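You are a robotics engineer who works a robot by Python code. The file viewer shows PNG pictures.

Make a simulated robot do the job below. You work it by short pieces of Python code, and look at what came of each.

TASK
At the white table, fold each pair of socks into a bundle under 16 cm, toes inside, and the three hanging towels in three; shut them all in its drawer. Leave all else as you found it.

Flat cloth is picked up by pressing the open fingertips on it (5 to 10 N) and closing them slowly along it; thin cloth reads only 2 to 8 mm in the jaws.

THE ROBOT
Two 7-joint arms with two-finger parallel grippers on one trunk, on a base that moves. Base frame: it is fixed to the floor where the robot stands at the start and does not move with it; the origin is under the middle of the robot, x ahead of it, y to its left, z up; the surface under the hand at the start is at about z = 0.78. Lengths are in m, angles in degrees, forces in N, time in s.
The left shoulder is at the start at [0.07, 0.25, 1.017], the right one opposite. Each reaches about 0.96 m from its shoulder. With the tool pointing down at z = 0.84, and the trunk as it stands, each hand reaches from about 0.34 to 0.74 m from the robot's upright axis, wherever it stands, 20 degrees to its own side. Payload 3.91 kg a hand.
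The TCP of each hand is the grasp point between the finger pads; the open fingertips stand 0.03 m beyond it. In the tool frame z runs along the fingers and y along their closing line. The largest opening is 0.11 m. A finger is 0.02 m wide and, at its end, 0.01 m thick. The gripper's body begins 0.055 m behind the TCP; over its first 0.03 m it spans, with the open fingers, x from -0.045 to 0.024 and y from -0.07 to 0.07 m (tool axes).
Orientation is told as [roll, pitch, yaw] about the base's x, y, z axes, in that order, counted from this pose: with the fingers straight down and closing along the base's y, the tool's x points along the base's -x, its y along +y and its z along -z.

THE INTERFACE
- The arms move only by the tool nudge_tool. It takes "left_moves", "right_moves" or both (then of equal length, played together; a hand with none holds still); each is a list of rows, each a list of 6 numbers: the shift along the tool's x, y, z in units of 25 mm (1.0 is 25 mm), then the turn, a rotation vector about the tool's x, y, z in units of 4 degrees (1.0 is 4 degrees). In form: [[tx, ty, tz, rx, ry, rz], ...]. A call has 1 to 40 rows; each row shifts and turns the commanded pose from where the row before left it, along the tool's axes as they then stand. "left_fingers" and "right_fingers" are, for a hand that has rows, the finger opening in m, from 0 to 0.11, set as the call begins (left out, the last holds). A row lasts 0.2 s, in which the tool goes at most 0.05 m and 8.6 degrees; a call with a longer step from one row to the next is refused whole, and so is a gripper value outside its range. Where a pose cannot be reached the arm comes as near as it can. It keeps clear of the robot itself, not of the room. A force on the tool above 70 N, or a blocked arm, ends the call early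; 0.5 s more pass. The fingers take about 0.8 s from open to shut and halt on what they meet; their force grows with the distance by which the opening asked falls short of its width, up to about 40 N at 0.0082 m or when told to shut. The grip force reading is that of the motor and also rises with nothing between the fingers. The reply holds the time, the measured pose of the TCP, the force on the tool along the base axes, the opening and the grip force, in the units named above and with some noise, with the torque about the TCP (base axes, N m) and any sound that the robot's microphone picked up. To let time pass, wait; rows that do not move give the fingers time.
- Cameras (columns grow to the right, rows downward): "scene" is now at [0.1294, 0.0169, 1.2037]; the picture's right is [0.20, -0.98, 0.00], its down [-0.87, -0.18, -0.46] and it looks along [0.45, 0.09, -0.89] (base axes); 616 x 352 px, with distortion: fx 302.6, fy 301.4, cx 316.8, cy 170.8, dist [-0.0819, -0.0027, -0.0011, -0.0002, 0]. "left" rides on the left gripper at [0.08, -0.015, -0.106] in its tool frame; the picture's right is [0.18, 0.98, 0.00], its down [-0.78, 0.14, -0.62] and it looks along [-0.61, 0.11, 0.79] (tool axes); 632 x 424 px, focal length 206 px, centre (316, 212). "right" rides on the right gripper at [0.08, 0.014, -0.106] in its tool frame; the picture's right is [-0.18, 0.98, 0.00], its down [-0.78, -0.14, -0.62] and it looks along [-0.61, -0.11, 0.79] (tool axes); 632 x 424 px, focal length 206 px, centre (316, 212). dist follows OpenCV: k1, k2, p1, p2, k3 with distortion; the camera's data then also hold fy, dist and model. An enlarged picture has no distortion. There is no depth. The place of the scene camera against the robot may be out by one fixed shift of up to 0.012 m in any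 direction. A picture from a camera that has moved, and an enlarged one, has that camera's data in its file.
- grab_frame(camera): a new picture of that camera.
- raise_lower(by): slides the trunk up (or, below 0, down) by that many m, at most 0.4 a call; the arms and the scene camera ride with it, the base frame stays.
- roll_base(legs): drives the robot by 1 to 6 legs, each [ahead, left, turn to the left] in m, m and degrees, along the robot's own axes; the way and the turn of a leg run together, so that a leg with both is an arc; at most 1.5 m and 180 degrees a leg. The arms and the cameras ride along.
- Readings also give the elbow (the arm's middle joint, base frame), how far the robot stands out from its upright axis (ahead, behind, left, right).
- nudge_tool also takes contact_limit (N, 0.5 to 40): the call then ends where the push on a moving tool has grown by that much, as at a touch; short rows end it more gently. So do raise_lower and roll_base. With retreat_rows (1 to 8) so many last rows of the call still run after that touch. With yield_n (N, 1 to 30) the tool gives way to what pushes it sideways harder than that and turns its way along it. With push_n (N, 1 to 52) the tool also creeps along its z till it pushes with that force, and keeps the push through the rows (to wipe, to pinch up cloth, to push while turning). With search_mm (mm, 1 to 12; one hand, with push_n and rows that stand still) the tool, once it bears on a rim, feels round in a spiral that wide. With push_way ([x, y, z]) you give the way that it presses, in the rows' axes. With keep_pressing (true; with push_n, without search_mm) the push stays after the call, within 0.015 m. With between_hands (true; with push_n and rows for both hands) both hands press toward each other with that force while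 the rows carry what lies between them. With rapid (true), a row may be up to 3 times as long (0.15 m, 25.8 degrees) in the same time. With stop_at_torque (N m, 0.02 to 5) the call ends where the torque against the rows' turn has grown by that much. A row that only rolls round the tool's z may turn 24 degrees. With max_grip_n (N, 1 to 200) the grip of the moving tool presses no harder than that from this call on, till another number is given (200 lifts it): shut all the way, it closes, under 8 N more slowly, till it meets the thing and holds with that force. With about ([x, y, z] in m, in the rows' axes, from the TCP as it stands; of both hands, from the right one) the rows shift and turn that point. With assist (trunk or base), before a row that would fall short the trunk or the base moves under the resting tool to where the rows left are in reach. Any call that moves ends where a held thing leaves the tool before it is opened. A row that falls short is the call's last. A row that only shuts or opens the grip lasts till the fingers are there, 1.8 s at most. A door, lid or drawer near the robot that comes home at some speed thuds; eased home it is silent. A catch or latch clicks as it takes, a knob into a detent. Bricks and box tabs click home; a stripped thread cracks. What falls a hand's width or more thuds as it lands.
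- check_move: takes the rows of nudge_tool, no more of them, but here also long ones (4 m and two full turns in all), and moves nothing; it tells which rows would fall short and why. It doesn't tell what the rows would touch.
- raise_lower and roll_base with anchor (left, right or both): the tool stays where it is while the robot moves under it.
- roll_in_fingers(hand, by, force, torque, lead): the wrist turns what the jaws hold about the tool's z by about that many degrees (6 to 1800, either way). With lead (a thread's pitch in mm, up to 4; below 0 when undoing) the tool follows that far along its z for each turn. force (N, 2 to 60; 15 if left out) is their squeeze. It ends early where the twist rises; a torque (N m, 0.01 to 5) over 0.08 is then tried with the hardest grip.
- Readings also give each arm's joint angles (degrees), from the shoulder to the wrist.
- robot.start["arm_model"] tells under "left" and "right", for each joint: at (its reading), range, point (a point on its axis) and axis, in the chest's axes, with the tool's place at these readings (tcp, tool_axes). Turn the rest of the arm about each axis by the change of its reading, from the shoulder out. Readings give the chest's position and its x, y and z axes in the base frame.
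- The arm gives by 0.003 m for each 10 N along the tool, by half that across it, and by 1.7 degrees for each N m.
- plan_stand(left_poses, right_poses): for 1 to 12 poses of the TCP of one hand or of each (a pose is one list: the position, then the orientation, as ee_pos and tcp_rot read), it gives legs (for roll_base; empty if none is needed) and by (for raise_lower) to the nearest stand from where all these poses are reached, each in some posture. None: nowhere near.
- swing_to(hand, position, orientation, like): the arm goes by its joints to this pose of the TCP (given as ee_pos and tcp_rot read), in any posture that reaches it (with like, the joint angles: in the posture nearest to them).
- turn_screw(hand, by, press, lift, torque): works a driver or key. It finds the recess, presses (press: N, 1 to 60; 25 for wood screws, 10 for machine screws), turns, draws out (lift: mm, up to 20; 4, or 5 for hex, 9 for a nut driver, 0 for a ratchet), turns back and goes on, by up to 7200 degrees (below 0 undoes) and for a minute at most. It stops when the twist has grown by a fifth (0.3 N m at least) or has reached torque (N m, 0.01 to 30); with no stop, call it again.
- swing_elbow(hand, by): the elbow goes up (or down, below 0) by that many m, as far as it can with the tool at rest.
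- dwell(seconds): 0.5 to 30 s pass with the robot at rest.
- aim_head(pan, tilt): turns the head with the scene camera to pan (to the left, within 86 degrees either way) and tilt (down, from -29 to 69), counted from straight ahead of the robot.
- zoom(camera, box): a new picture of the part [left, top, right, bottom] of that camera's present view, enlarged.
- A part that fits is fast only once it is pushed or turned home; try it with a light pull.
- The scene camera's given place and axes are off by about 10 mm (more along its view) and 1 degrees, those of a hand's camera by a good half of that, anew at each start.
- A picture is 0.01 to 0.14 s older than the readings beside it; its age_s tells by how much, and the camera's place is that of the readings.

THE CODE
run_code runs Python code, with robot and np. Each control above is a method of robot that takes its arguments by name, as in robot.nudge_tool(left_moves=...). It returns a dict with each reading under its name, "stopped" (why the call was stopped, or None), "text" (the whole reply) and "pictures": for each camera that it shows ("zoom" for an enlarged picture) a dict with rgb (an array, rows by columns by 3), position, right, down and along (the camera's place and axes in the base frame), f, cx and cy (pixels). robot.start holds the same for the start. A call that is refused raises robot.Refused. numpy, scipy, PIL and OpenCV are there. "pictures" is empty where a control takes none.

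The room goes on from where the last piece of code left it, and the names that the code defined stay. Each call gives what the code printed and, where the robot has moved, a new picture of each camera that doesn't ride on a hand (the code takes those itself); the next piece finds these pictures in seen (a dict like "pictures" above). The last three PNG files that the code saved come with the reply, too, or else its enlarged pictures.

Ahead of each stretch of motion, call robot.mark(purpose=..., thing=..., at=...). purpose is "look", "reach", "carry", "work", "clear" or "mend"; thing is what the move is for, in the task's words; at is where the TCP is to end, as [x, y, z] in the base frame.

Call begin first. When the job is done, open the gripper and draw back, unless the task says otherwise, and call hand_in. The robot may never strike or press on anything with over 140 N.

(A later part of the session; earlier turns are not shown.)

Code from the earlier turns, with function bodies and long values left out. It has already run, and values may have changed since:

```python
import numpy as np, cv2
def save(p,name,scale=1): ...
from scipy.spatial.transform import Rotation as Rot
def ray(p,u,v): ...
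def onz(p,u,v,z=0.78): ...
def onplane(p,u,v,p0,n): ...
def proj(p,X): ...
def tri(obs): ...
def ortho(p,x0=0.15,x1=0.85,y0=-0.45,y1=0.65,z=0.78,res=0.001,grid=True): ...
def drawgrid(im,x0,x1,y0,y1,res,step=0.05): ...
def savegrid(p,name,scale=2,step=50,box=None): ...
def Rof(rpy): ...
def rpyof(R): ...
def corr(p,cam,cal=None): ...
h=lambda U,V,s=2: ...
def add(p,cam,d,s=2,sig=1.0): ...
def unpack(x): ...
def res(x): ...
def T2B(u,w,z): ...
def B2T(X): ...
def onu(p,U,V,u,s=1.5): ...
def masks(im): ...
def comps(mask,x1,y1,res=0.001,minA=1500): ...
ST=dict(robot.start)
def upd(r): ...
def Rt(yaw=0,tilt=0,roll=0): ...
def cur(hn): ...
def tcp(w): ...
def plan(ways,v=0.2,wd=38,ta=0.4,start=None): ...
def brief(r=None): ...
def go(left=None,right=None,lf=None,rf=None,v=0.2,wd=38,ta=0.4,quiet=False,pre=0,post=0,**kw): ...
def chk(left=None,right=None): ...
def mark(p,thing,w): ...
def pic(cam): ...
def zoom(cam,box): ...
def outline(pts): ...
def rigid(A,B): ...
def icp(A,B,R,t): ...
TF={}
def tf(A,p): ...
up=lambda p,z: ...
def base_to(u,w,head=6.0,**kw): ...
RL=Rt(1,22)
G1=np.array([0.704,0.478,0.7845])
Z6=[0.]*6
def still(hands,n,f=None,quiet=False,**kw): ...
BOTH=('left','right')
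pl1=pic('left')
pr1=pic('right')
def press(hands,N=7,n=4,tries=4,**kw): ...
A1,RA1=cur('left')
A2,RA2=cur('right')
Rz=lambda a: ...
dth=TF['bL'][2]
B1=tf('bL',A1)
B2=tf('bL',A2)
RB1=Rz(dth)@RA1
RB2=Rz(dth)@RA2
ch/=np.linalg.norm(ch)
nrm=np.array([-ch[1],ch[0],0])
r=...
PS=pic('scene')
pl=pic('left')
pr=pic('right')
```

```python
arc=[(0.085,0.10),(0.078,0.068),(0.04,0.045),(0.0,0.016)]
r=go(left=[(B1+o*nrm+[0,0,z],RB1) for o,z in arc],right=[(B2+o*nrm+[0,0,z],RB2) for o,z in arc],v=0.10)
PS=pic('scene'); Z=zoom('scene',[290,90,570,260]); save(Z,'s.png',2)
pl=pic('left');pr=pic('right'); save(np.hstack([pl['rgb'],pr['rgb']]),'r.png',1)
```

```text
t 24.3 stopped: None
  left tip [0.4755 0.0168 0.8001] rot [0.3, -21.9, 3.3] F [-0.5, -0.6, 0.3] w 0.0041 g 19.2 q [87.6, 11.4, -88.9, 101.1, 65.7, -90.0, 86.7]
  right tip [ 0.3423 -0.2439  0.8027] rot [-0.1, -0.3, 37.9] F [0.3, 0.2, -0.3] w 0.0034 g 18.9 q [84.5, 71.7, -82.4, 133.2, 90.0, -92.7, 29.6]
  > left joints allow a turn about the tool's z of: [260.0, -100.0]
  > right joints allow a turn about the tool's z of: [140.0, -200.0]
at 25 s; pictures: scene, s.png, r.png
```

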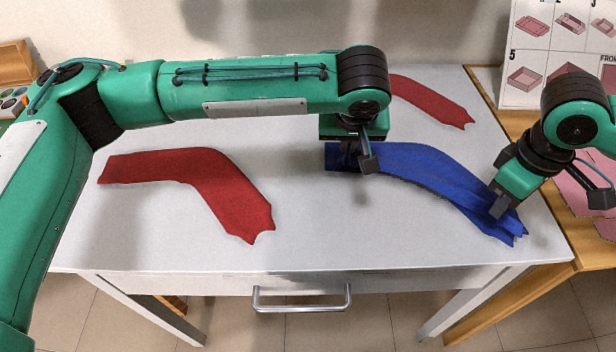

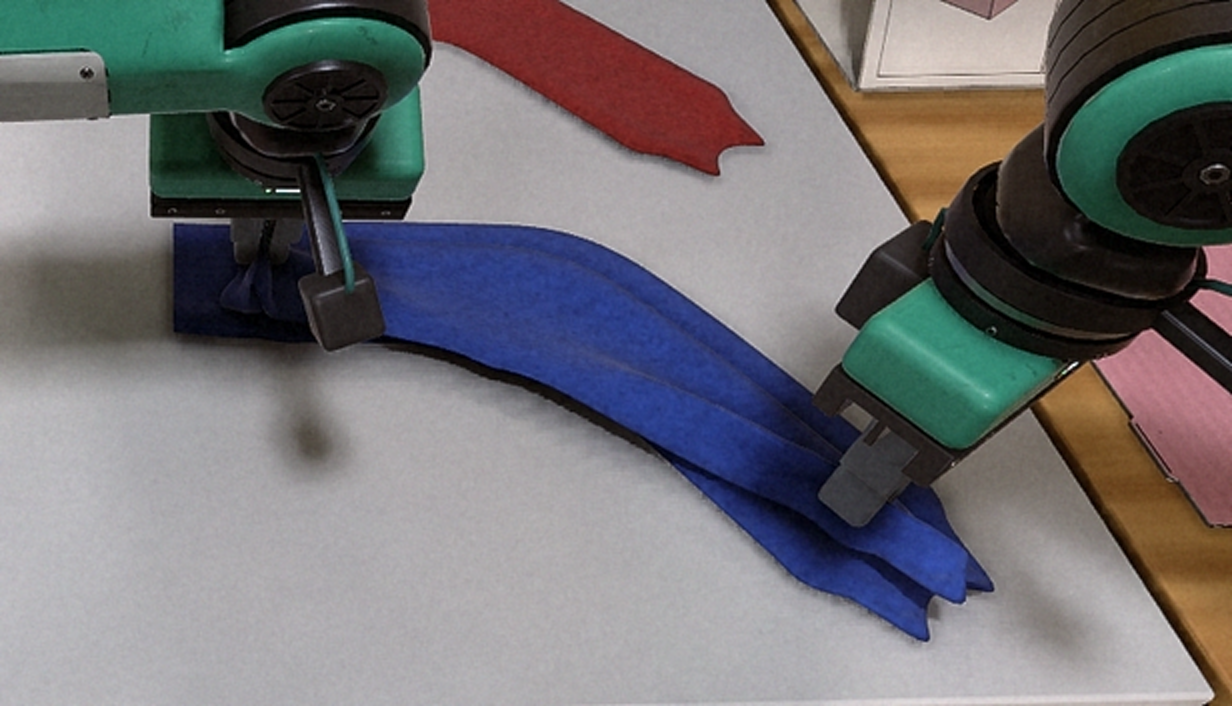

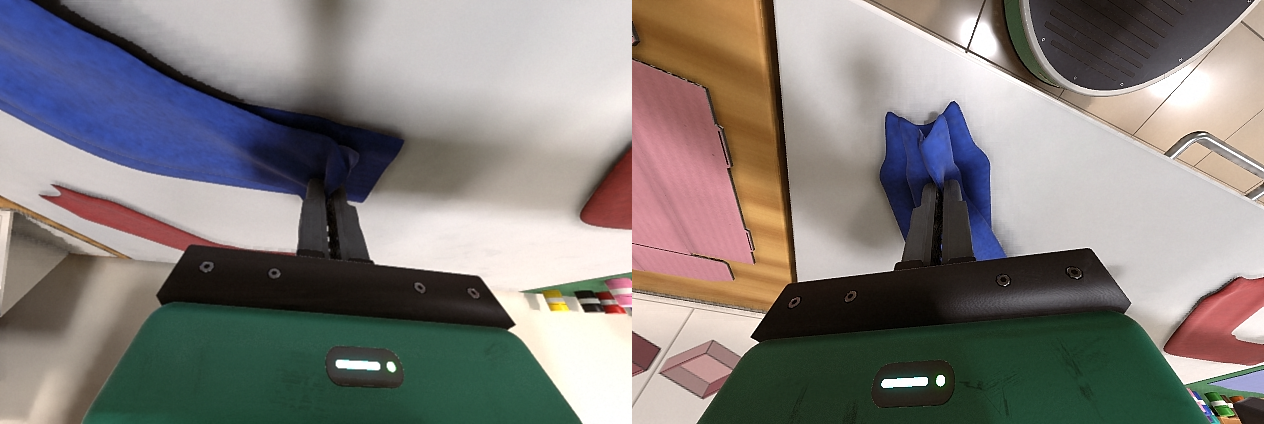

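```python
Zl=zoom('left',[260,100,440,220])
mark("clear","far blue sock",(B1,RB1))
r=go(left=[(B1+[0,0.004,0.006],RB1)],right=[(B2+[0,0,0.006],RB2)],v=0.05,quiet=True)
r=still(BOTH,3,push_n=2.5)
r=still(BOTH,4,f=0.05,push_n=2.5)
PS=pic('scene'); Z=zoom('scene',[290,90,570,260]); save(Z,'s.png',2)
pl=pic('left');pr=pic('right'); save(np.hstack([pl['rgb'],pr['rgb']]),'r.png',1); save(Zl,'l.png',1)
```

```text
t 26.6 stopped: None
  left tip [0.4748 0.0217 0.7897] rot [-0.2, -21.8, 3.9] F [-0.6, -0.9, 1.0] w 0.0041 g 18.5 q [86.6, 12.2, -89.4, 101.7, 64.7, -89.3, 87.3]
  right tip [ 0.3428 -0.2427  0.7904] rot [0.0, -0.2, 38.3] F [0.2, 0.6, 0.2] w 0.0034 g 18.3 q [83.1, 71.5, -83.1, 133.1, 88.3, -91.5, 29.2]
  > left joints allow a turn about the tool's z of: [260.0, -100.0]
  > right joints allow a turn about the tool's z of: [140.0, -200.0]
t 28.1 stopped: None
  left tip [0.4754 0.0211 0.7877] rot [-0.1, -22.0, 3.8] F [-0.3, -0.1, 0.3] w 0.05 g 0.0 q [86.4, 12.1, -89.6, 101.6, 64.3, -89.2, 87.3]
  right tip [ 0.3429 -0.2428  0.7879] rot [0.1, -0.2, 38.3] F [0.2, -0.4, 1.2] w 0.0497 g 0.1 q [82.8, 71.6, -83.2, 133.0, 88.1, -91.2, 29.1]
  > left joints allow a turn about the tool's z of: [260.0, -100.0]
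  > right joints allow a turn about the tool's z of: [140.0, -200.0]
at 28 s; pictures: scene, s.png, r.png, l.png
```

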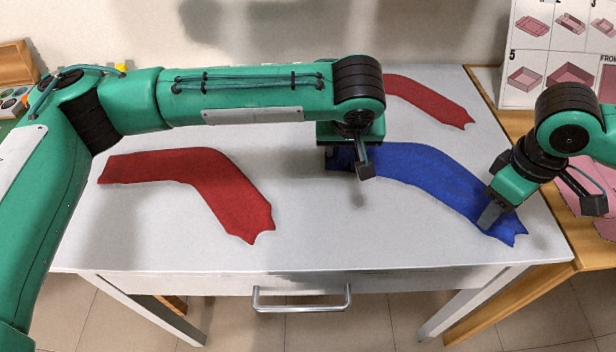

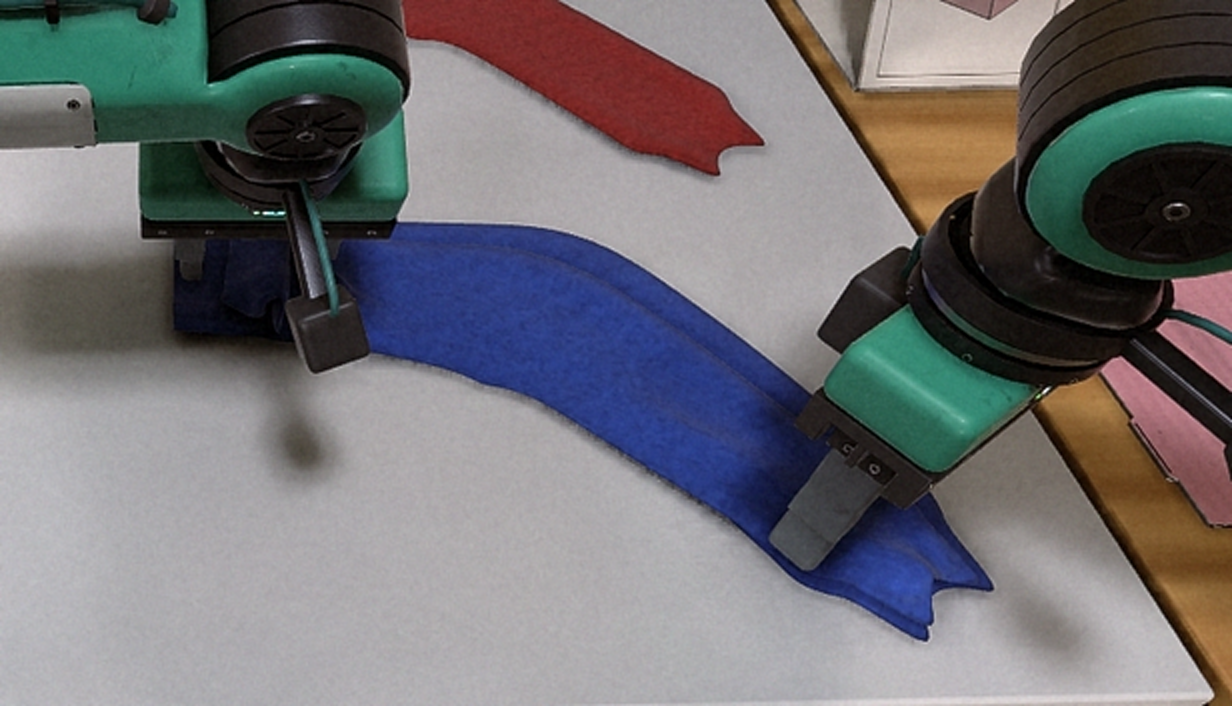

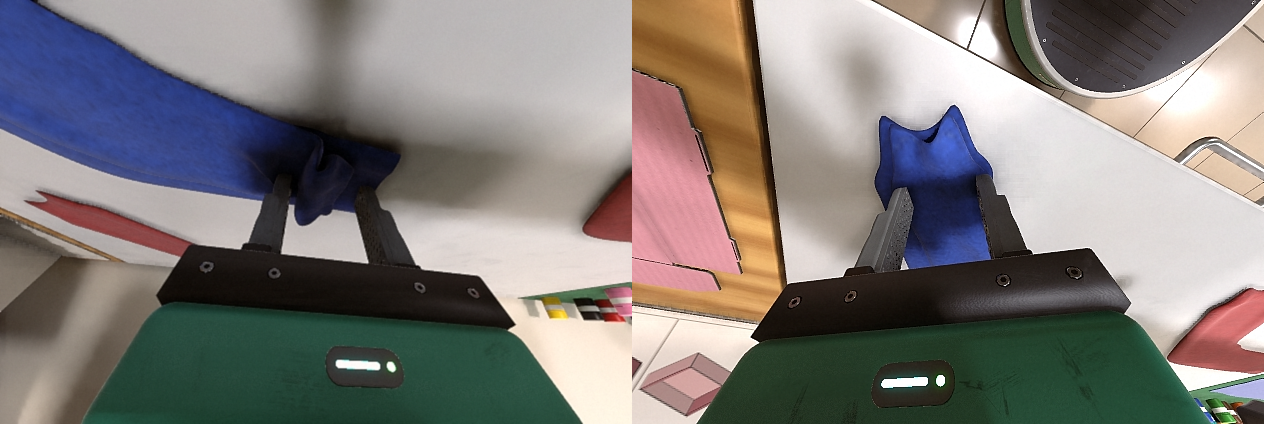

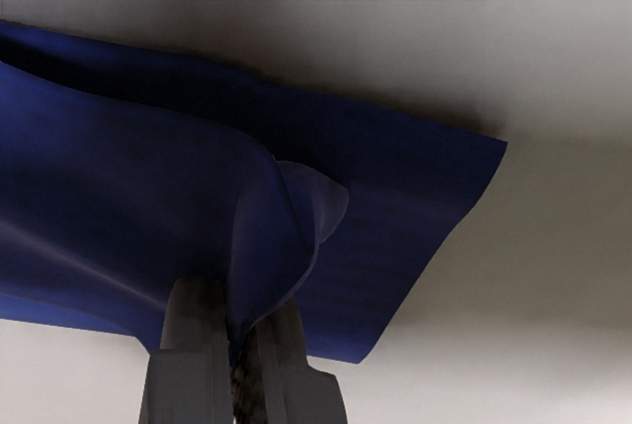

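```python
def bright(p,g=0.55):
    return (255*(np.asarray(p['rgb'])/255.)**g).astype(np.uint8)
Zl=zoom('left',[240,110,420,240]); save(bright(Zl),'l.png',1.5)
Z=zoom('scene',[315,130,395,180]); save(bright(Z),'s.png',1.5)
```

```text
at 28 s; pictures: l.png, s.png
```

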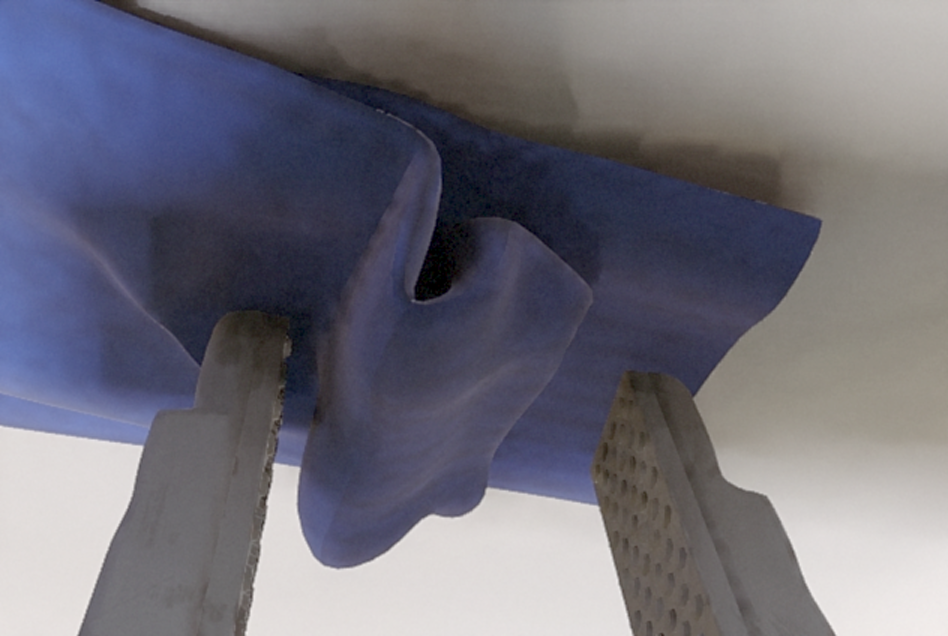

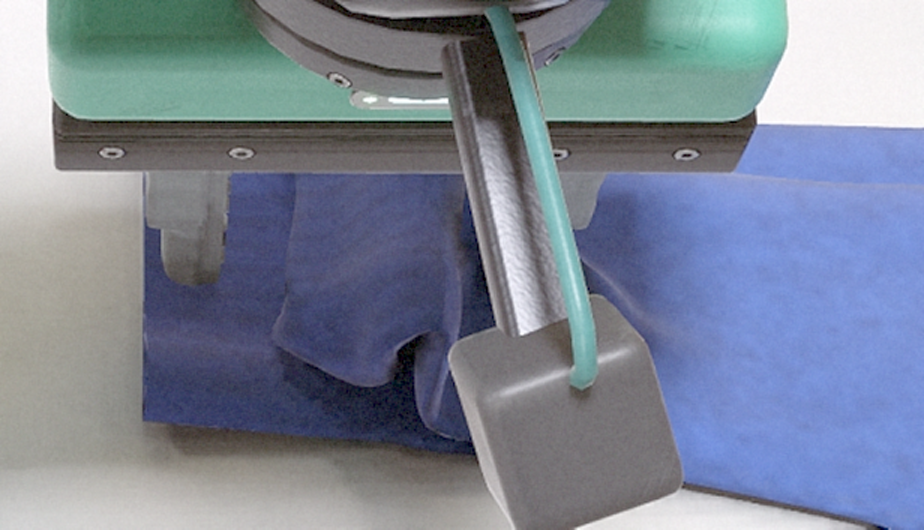

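```python
def hd(a): return np.array([np.cos(np.radians(a)),np.sin(np.radians(a)),0])
def orth(p,c,half=0.16,z=0.786,res=0.0004,name='o.png',g=0.7,pts=(),step=0.02):
    x0,x1,y0,y1=c[0]-half,c[0]+half,c[1]-half*1.3,c[1]+half*1.3
    im=ortho(p,x0,x1,y0,y1,z,res,grid=False); im=(255*(im/255.)**g).astype(np.uint8)
    im=drawgrid(im,x0,x1,y0,y1,res,step)
    for q in pts: cv2.circle(im,(int((y1-q[1])/res),int((x1-q[0])/res)),5,(255,255,0),2)
    if name: save(im,name)
    return im
fb=39.0
TIP=np.array([0.2986,-0.2766,0.786])
P1=TIP+0.026*hd(fb); R1=Rt(fb+90)
pL,RLc=cur('left'); pR,RRc=cur('right')
mark("reach","blue socks' toes",(P1,R1))
r=go(left=[(pL+[-0.012,0,0.04],RLc),(pL+[-0.01,0.06,0.075],Rt(2,10)),(pL+[-0.01,0.15,0.085],Rt(2,0))],
     right=[(pR+[-0.003,-0.003,0.03],Rt(46)),(P1+[0.008,0.008,0.04],Rt(100)),(P1+[0,0,0.012],R1)],rf=0.05,lf=0.056)
PS=pic('scene'); Z=zoom('scene',[290,110,570,270]); orth(Z,[0.40,-0.12],pts=[P1])
pr=pic('right'); save(pr,'r.png',1.5)
```

```text
t 31.7 stopped: None
  left tip [0.466  0.1718 0.8728] rot [0.1, -0.2, 1.8] F [-0.4, -0.2, -0.1] w 0.0561 g 0.0 q [90.0, 28.6, -78.6, 98.1, 91.2, -101.1, 65.2]
  right tip [ 0.3187 -0.2606  0.7973] rot [0.2, -0.2, 129.1] F [0.1, -0.2, -0.1] w 0.0497 g 0.1 q [82.5, 76.3, -81.6, 136.5, 89.7, -92.1, -63.0]
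  > left joints allow a turn about the tool's z of: [230.0, -100.0]
  > right joints allow a turn about the tool's z of: [230.0, -110.0]
at 32 s; pictures: scene, o.png, r.png
```

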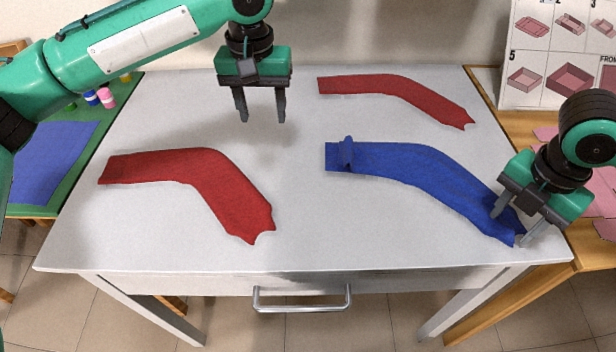

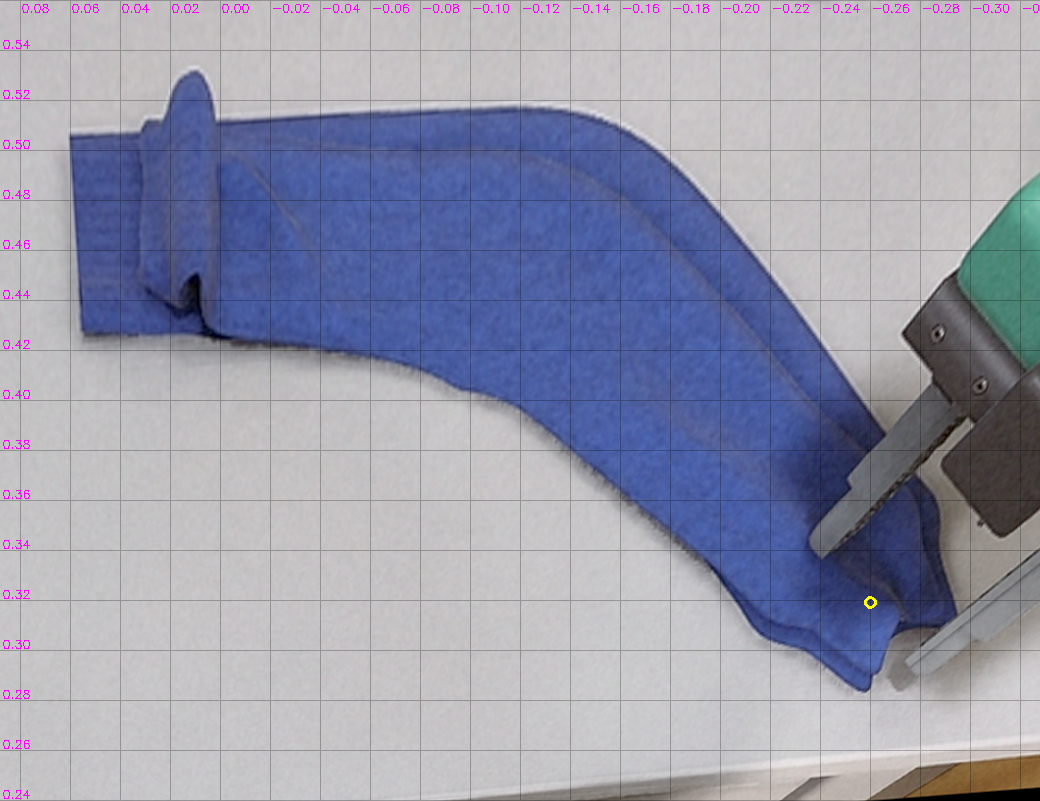

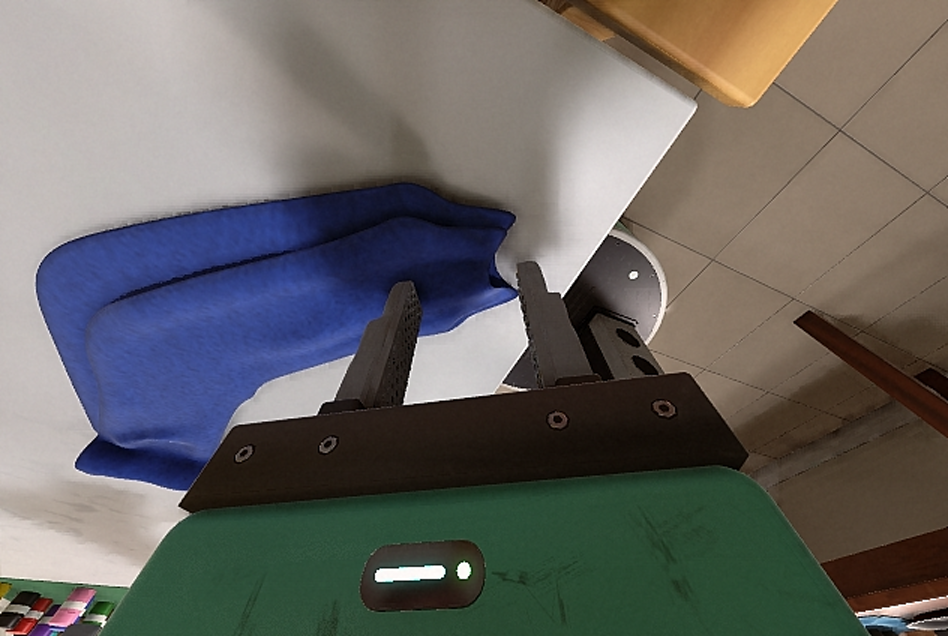

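```python
R1=Rt(fb+90,0,0)
# lean 4 deg so that the outer finger reaches the table (tool y points from heel to toe)
print(R1[:,1])
R1=Rt(fb+90,0,-4); print(R1[:,1],R1[:,2])
mark("work","blue socks' toes",(P1,R1))
r=go(right=[(np.array([P1[0],P1[1],0.7905]),R1)],v=0.05,quiet=True)
ok=press(('right',))
Za=zoom('right',[220,110,400,240])
if ok: r=still(('right',),6,f=0.0,push_n=7,max_grip_n=20)
Zb=zoom('right',[220,110,400,240]); save(np.hstack([bright(Za),bright(Zb)]),'r.png',1)
PS=pic('scene'); Z=zoom('scene',[420,160,570,260]); save(bright(Z,.7),'s.png',1.5)
```

```text
[-0.7771 -0.6293  0.    ]
[-0.7753 -0.6278 -0.0698] [ 0.0542  0.0439 -0.9976]
t 33.6 stopped: None
  left tip [0.4658 0.1719 0.873 ] rot [0.1, -0.3, 1.8] F [-0.2, -0.1, 0.0] w 0.0561 g 0.0 q [90.0, 28.6, -78.6, 98.0, 91.2, -101.1, 65.2]
  right tip [ 0.3191 -0.2597  0.7858] rot [-3.9, 0.1, 129.0] F [0.7, -1.2, 8.5] w 0.0496 g 0.2 q [80.4, 78.8, -82.0, 138.2, 85.7, -86.9, -63.6]
  > right joints allow a turn about the tool's z of: [230.0, -100.0]
t 37.0 stopped: None
  left tip [0.4659 0.1721 0.8729] rot [0.1, -0.3, 1.8] F [-0.2, -0.2, -0.2] w 0.0561 g 0.1 q [90.0, 28.5, -78.6, 98.0, 91.2, -101.1, 65.2]
  right tip [ 0.32   -0.2594  0.7862] rot [-4.2, 0.5, 129.1] F [-0.2, 0.8, 7.3] w 0.0052 g 22.0 q [80.3, 78.7, -81.8, 138.4, 85.2, -86.9, -63.5]
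  > right joints allow a turn about the tool's z of: [230.0, -100.0]
at 37 s; pictures: scene, r.png, s.png
```

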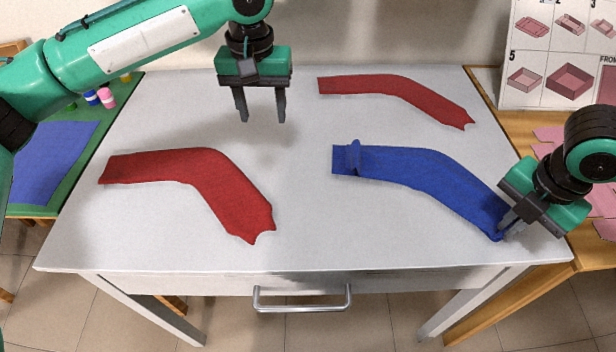

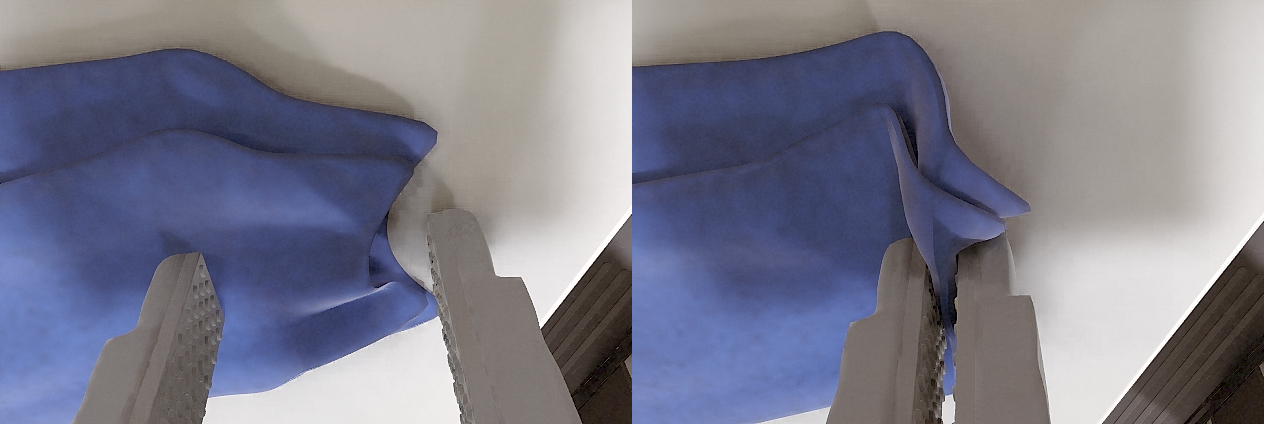

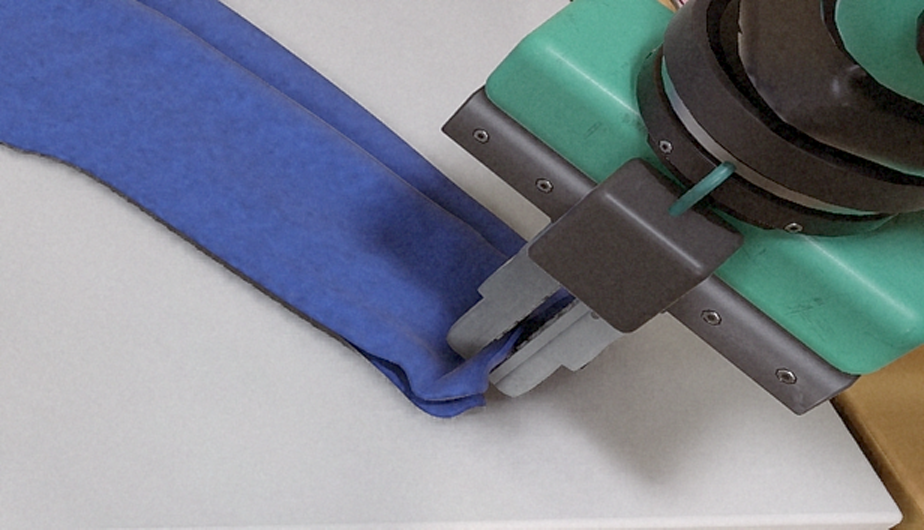

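```python
ZT=0.784
def arcway(p0,dirv,yaw,pts):
    return [(np.array([p0[0],p0[1],ZT])+d*dirv+[0,0,z],Rt(yaw,0,ro)) for d,z,ro in pts]
pR,_=cur('right')
w=arcway(pR,hd(fb+1),fb+90,[(0.008,0.022,-2),(0.04,0.052,5),(0.085,0.058,15),(0.122,0.042,25),(0.136,0.022,30)])
chk(right=w)
mark("work","blue socks' toes",w[-1])
r=go(right=w,v=0.09)
Zb=zoom('right',[180,60,460,260]); save(bright(Zb),'r.png',1.5)
Z=zoom('scene',[360,120,560,260]); save(bright(Z,.7),'s.png',1.5)
```

```text
every row is in reach
t 40.2 stopped: None
  left tip [0.4661 0.1723 0.8728] rot [0.1, -0.3, 1.8] F [-0.3, -0.1, -0.3] w 0.0561 g 0.1 q [89.7, 28.5, -78.1, 98.2, 90.9, -101.5, 65.4]
  right tip [ 0.4238 -0.1721  0.8031] rot [30.1, -0.2, 128.9] F [-0.5, -1.1, 0.0] w 0.005 g 20.3 q [102.8, 38.7, -110.5, 100.3, 110.8, -103.0, -64.1]
  > right joints allow a turn about the tool's z of: [250.0, -110.0]
at 40 s; pictures: scene, r.png, s.png
```

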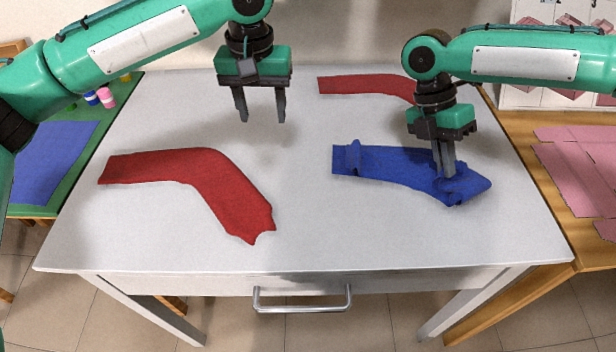

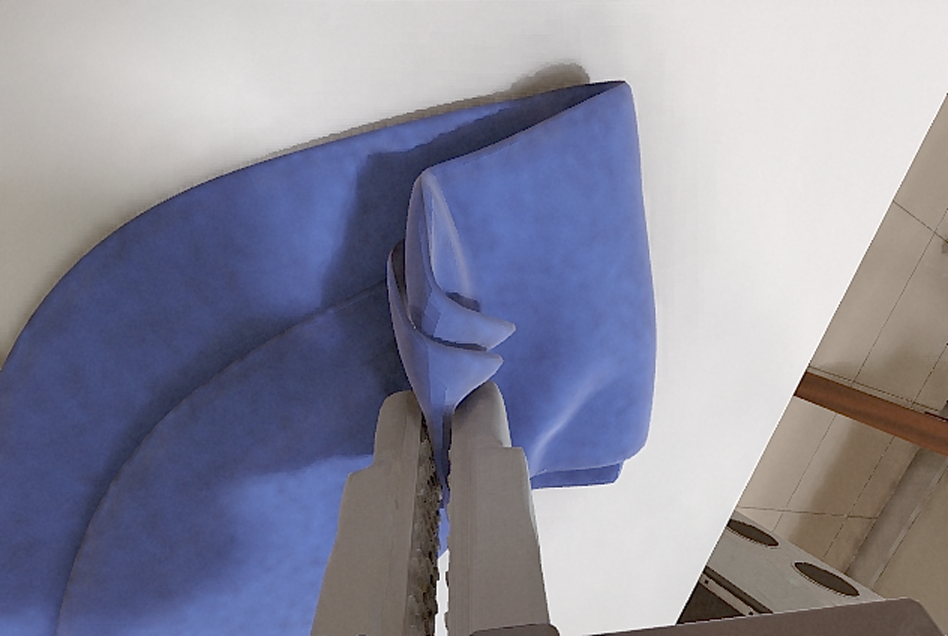

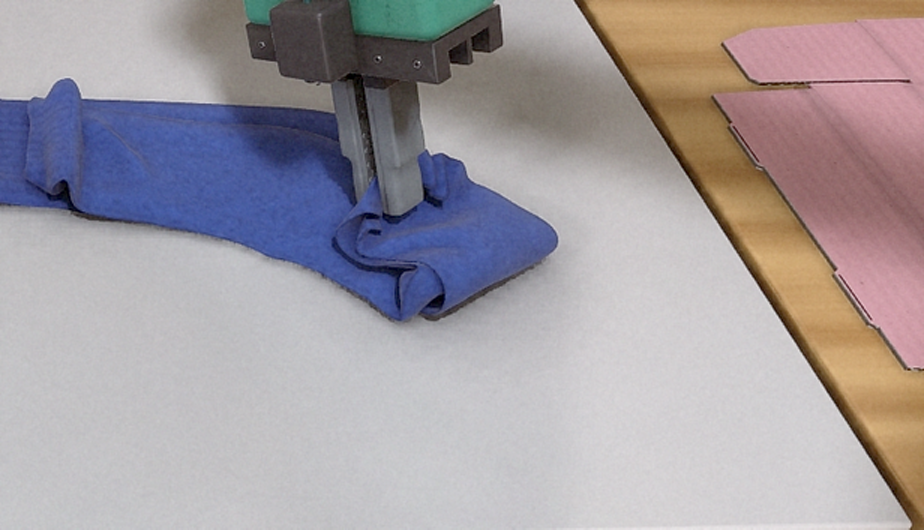

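```python
c1=onz(Z,*h(557,243,1.5),0.789); c2=onz(Z,*h(437,317,1.5),0.789); print(c1,c2,np.linalg.norm(c1-c2))
cm=(c1+c2)/2; e=c1-c2; fa=np.degrees(np.arctan2(e[1],e[0]))+90; print(cm,fa)
pR,RRc=cur('right')
mark("clear","blue socks' toes",(pR-0.035*RRc[:,2],RRc))
still(('right',),2,f=0.026,quiet=True)
P2=cm+0.014*hd(fa); P2[2]=ZT; R2=Rt(fa+90,0,-5)
mark("reach","blue socks' fold",(P2,R2))
r=go(right=[(pR-0.035*RRc[:,2],RRc),(P2+0.02*hd(fa)+[0,0,0.055],Rt(fa+90,0,5)),(P2+[0,0,0.03],R2)],v=0.15)
Z=zoom('scene',[320,120,540,260]); orth(Z,[0.42,-0.10],half=0.13,z=0.79,pts=[P2])
Zb=zoom('right',[180,60,460,260]); save(bright(Zb),'r.png',1.5)
```

```text
[ 0.4106 -0.2562  0.789 ] [ 0.3592 -0.1841  0.789 ] 0.08849664166109876
[ 0.3849 -0.2201  0.789 ] 35.514746765165526
t 43.3 stopped: None
  left tip [0.4662 0.172  0.8727] rot [0.1, -0.3, 1.8] F [-0.3, -0.4, -0.2] w 0.0561 g 0.0 q [89.6, 28.5, -78.2, 98.1, 90.9, -101.4, 65.3]
  right tip [ 0.3958 -0.2123  0.8136] rot [-5.1, 0.2, 125.6] F [0.0, -0.1, 0.2] w 0.0259 g 0.1 q [108.3, 64.7, -108.4, 126.8, 92.1, -79.6, -58.5]
  > right joints allow a turn about the tool's z of: [230.0, -110.0]
at 43 s; pictures: scene, o.png, r.png
```

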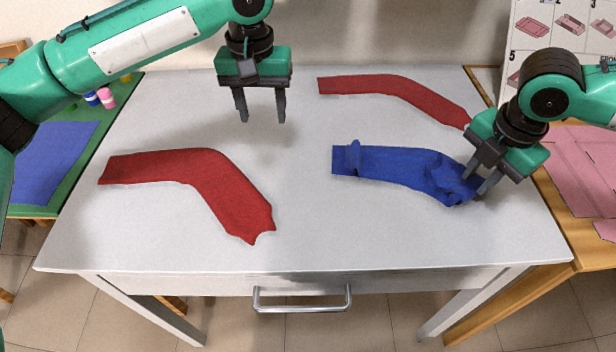

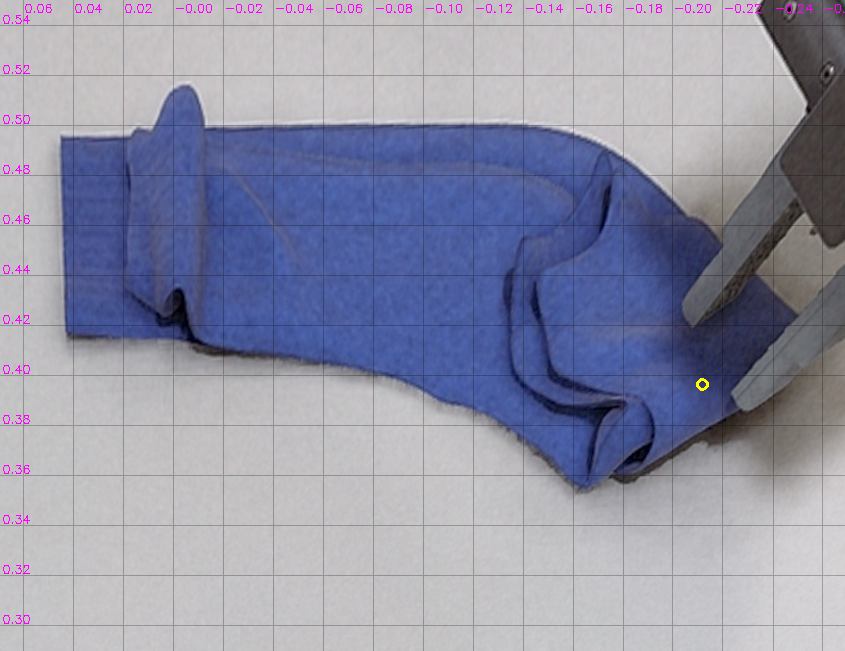

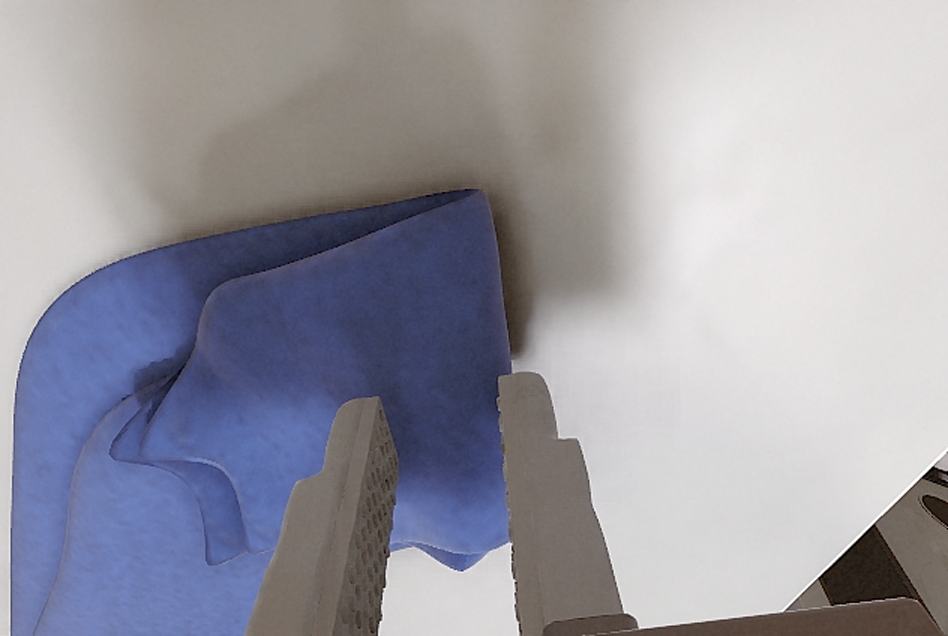

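```python
R2=Rt(fa+90,0,-7)
P2b=P2+0.001*hd(fa)
mark("work","blue socks' fold",(P2b,R2))
r=go(right=[(up(P2b,0.009),R2)],rf=0.045,v=0.04,quiet=True)
ok=press(('right',))
Za=zoom('right',[200,90,420,240])
if ok: r=still(('right',),5,f=0.0,push_n=7,max_grip_n=20)
Zb=zoom('right',[200,90,420,240]); save(np.hstack([bright(Za),bright(Zb)]),'r.png',1)
Z=zoom('scene',[320,120,540,260]); orth(Z,[0.42,-0.10],half=0.13,z=0.79,pts=[cur('right')[0]])
```

```text
t 46.5 stopped: None
  left tip [0.4659 0.1719 0.8728] rot [0.1, -0.3, 1.8] F [-0.1, -0.3, -0.2] w 0.0561 g 0.1 q [89.6, 28.5, -78.2, 98.1, 90.8, -101.4, 65.2]
  right tip [ 0.398  -0.2112  0.7875] rot [-7.1, 0.1, 125.5] F [-0.2, -1.3, 5.8] w 0.0449 g 0.1 q [105.0, 65.4, -109.3, 127.4, 87.5, -75.8, -57.7]
  > right joints allow a turn about the tool's z of: [230.0, -110.0]
t 49.5 stopped: None
  left tip [0.4659 0.1721 0.8729] rot [0.1, -0.3, 1.8] F [-0.2, -0.1, -0.2] w 0.0561 g 0.0 q [89.6, 28.5, -78.2, 98.1, 90.9, -101.4, 65.2]
  right tip [ 0.3984 -0.2103  0.7889] rot [-7.2, -0.3, 125.4] F [-0.2, 0.9, 7.0] w 0.0075 g 17.8 q [104.9, 65.5, -108.9, 127.2, 87.9, -75.7, -57.9]
  > right joints allow a turn about the tool's z of: [230.0, -110.0]
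at 50 s; pictures: scene, r.png, o.png
```

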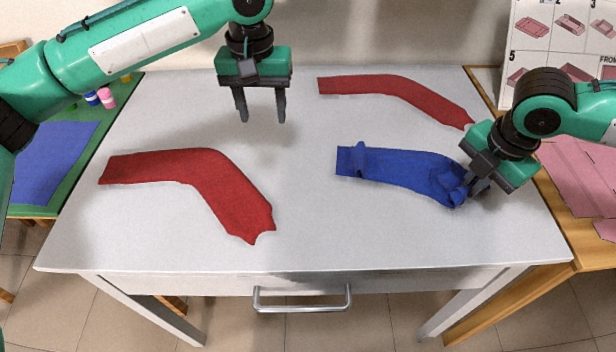

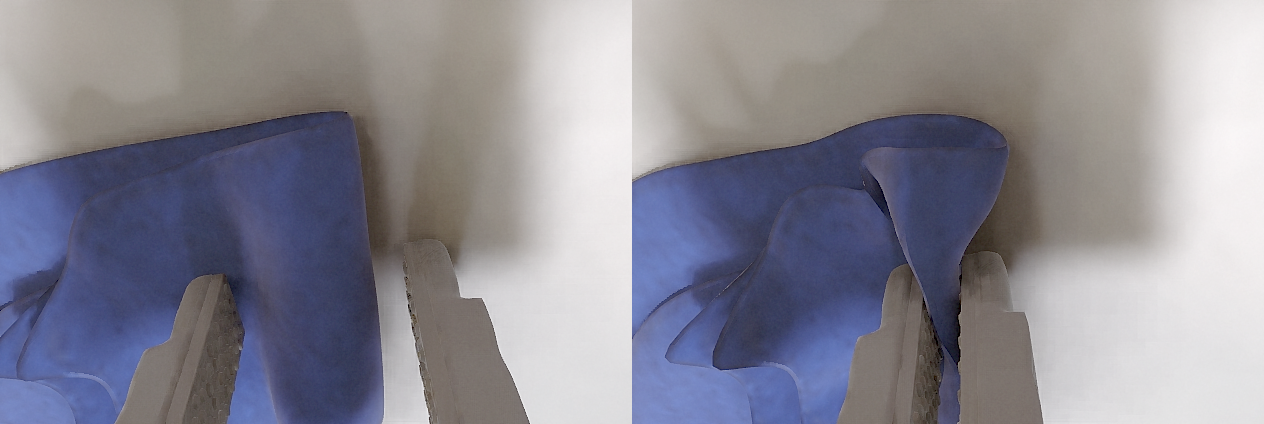

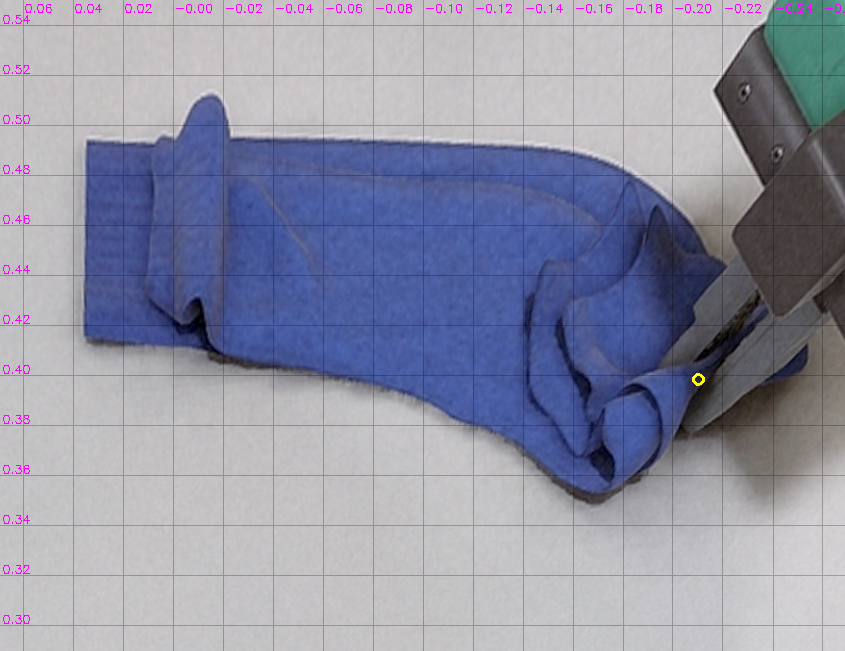

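```python
pR,_=cur('right'); n=hd(68); y0=fa+90
pts=[(0.006,0.022,-4,3),(0.032,0.048,2,16),(0.07,0.056,10,34),(0.105,0.042,18,50),(0.119,0.024,22,57)]
w=[(np.array([pR[0],pR[1],ZT])+d*n+[0,0,z],Rt(y0+dy,0,ro)) for d,z,ro,dy in pts]
chk(right=w)
mark("work","blue socks' fold",w[-1])
r=go(right=w,v=0.09)
Zb=zoom('right',[180,60,460,260]); save(bright(Zb),'r.png',1.5)
Z=zoom('scene',[300,110,500,240]); save(bright(Z,.7),'s.png',1.5)
pl=pic('left'); print(ST['right_elbow'])
```

```text
every row is in reach
t 53.0 stopped: None
  left tip [0.4661 0.1725 0.8727] rot [0.1, -0.3, 1.8] F [-0.5, -0.1, -0.1] w 0.0561 g 0.0 q [89.6, 28.6, -78.2, 98.3, 90.8, -101.4, 65.4]
  right tip [ 0.4425 -0.1009  0.8046] rot [22.4, 0.0, -177.3] F [0.2, -0.1, 0.2] w 0.0066 g 32.6 q [105.1, 30.1, -110.0, 108.2, 94.2, -96.4, -101.5]
  > right joints allow a turn about the tool's z of: [270.0, -70.0]
[0.3569, -0.367, 1.1061]
at 56 s; pictures: scene, r.png, s.png
```

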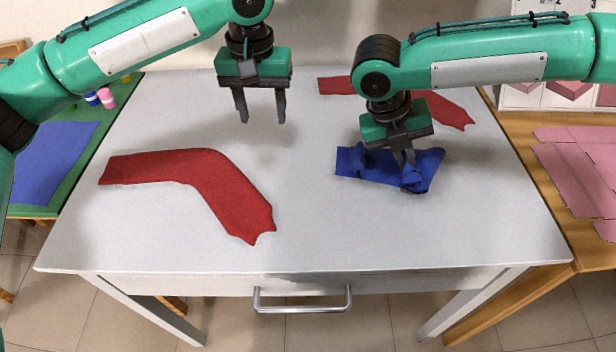

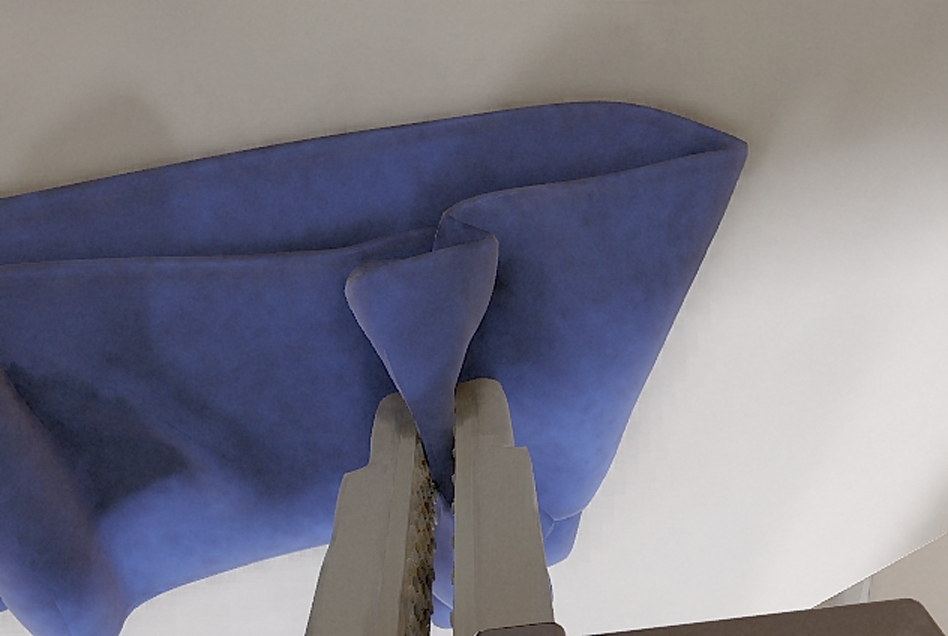

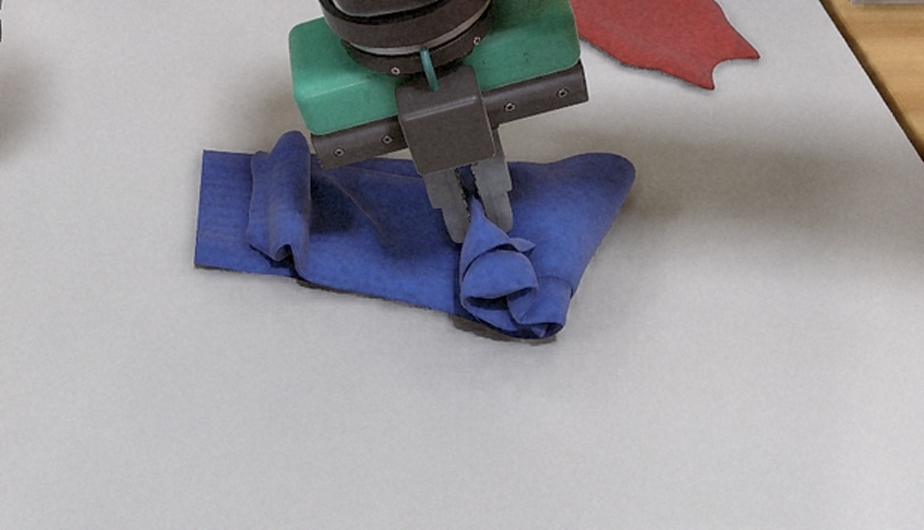

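```python
pR,RRc=cur('right'); pL,RLc=cur('left')
mark("clear","blue socks",(pR-0.04*RRc[:,2],RRc))
still(('right',),2,f=0.028,quiet=True)
r=go(right=[(pR-0.04*RRc[:,2],RRc),(pR+[0.015,-0.01,0.07],Rt(160,0,8))],v=0.15,quiet=True)
P3=np.array([0.455,0.008,ZT]); R3=Rt(0,0,0)
mark("reach","blue socks' cuffs",(P3,R3))
r=go(right=[(np.array([0.50,-0.19,0.875]),Rt(115)),(np.array([0.55,-0.25,0.87]),Rt(75))],left=[(P3+[0,0.05,0.07],R3),(P3+[0,0.003,0.042],R3)],rf=0.05,lf=0.06)
Z=zoom('scene',[300,110,500,240]); orth(Z,[0.44,-0.07],half=0.12,z=0.79,pts=[P3]); save(bright(Z,.7),'s.png',1.5)
pl=pic('left'); save(bright(pl,.7),'l.png',1.5)
```

```text
t 62.4 stopped: None
  left tip [0.4547 0.0099 0.8263] rot [0.1, 0.1, -0.1] F [-0.4, -0.3, 0.1] w 0.0601 g 0.0 q [87.2, 8.6, -82.2, 89.6, 87.0, -97.3, 74.4]
  right tip [ 0.55   -0.251   0.8693] rot [-0.1, -0.1, 75.0] F [0.0, 0.1, 0.3] w 0.0496 g 0.1 q [110.3, 52.6, -107.9, 93.8, 101.8, -87.5, -29.8]
  > left joints allow a turn about the tool's z of: [240.0, -100.0]
  > right joints allow a turn about the tool's z of: [200.0, -140.0]
at 62 s; pictures: scene, o.png, s.png, l.png
```

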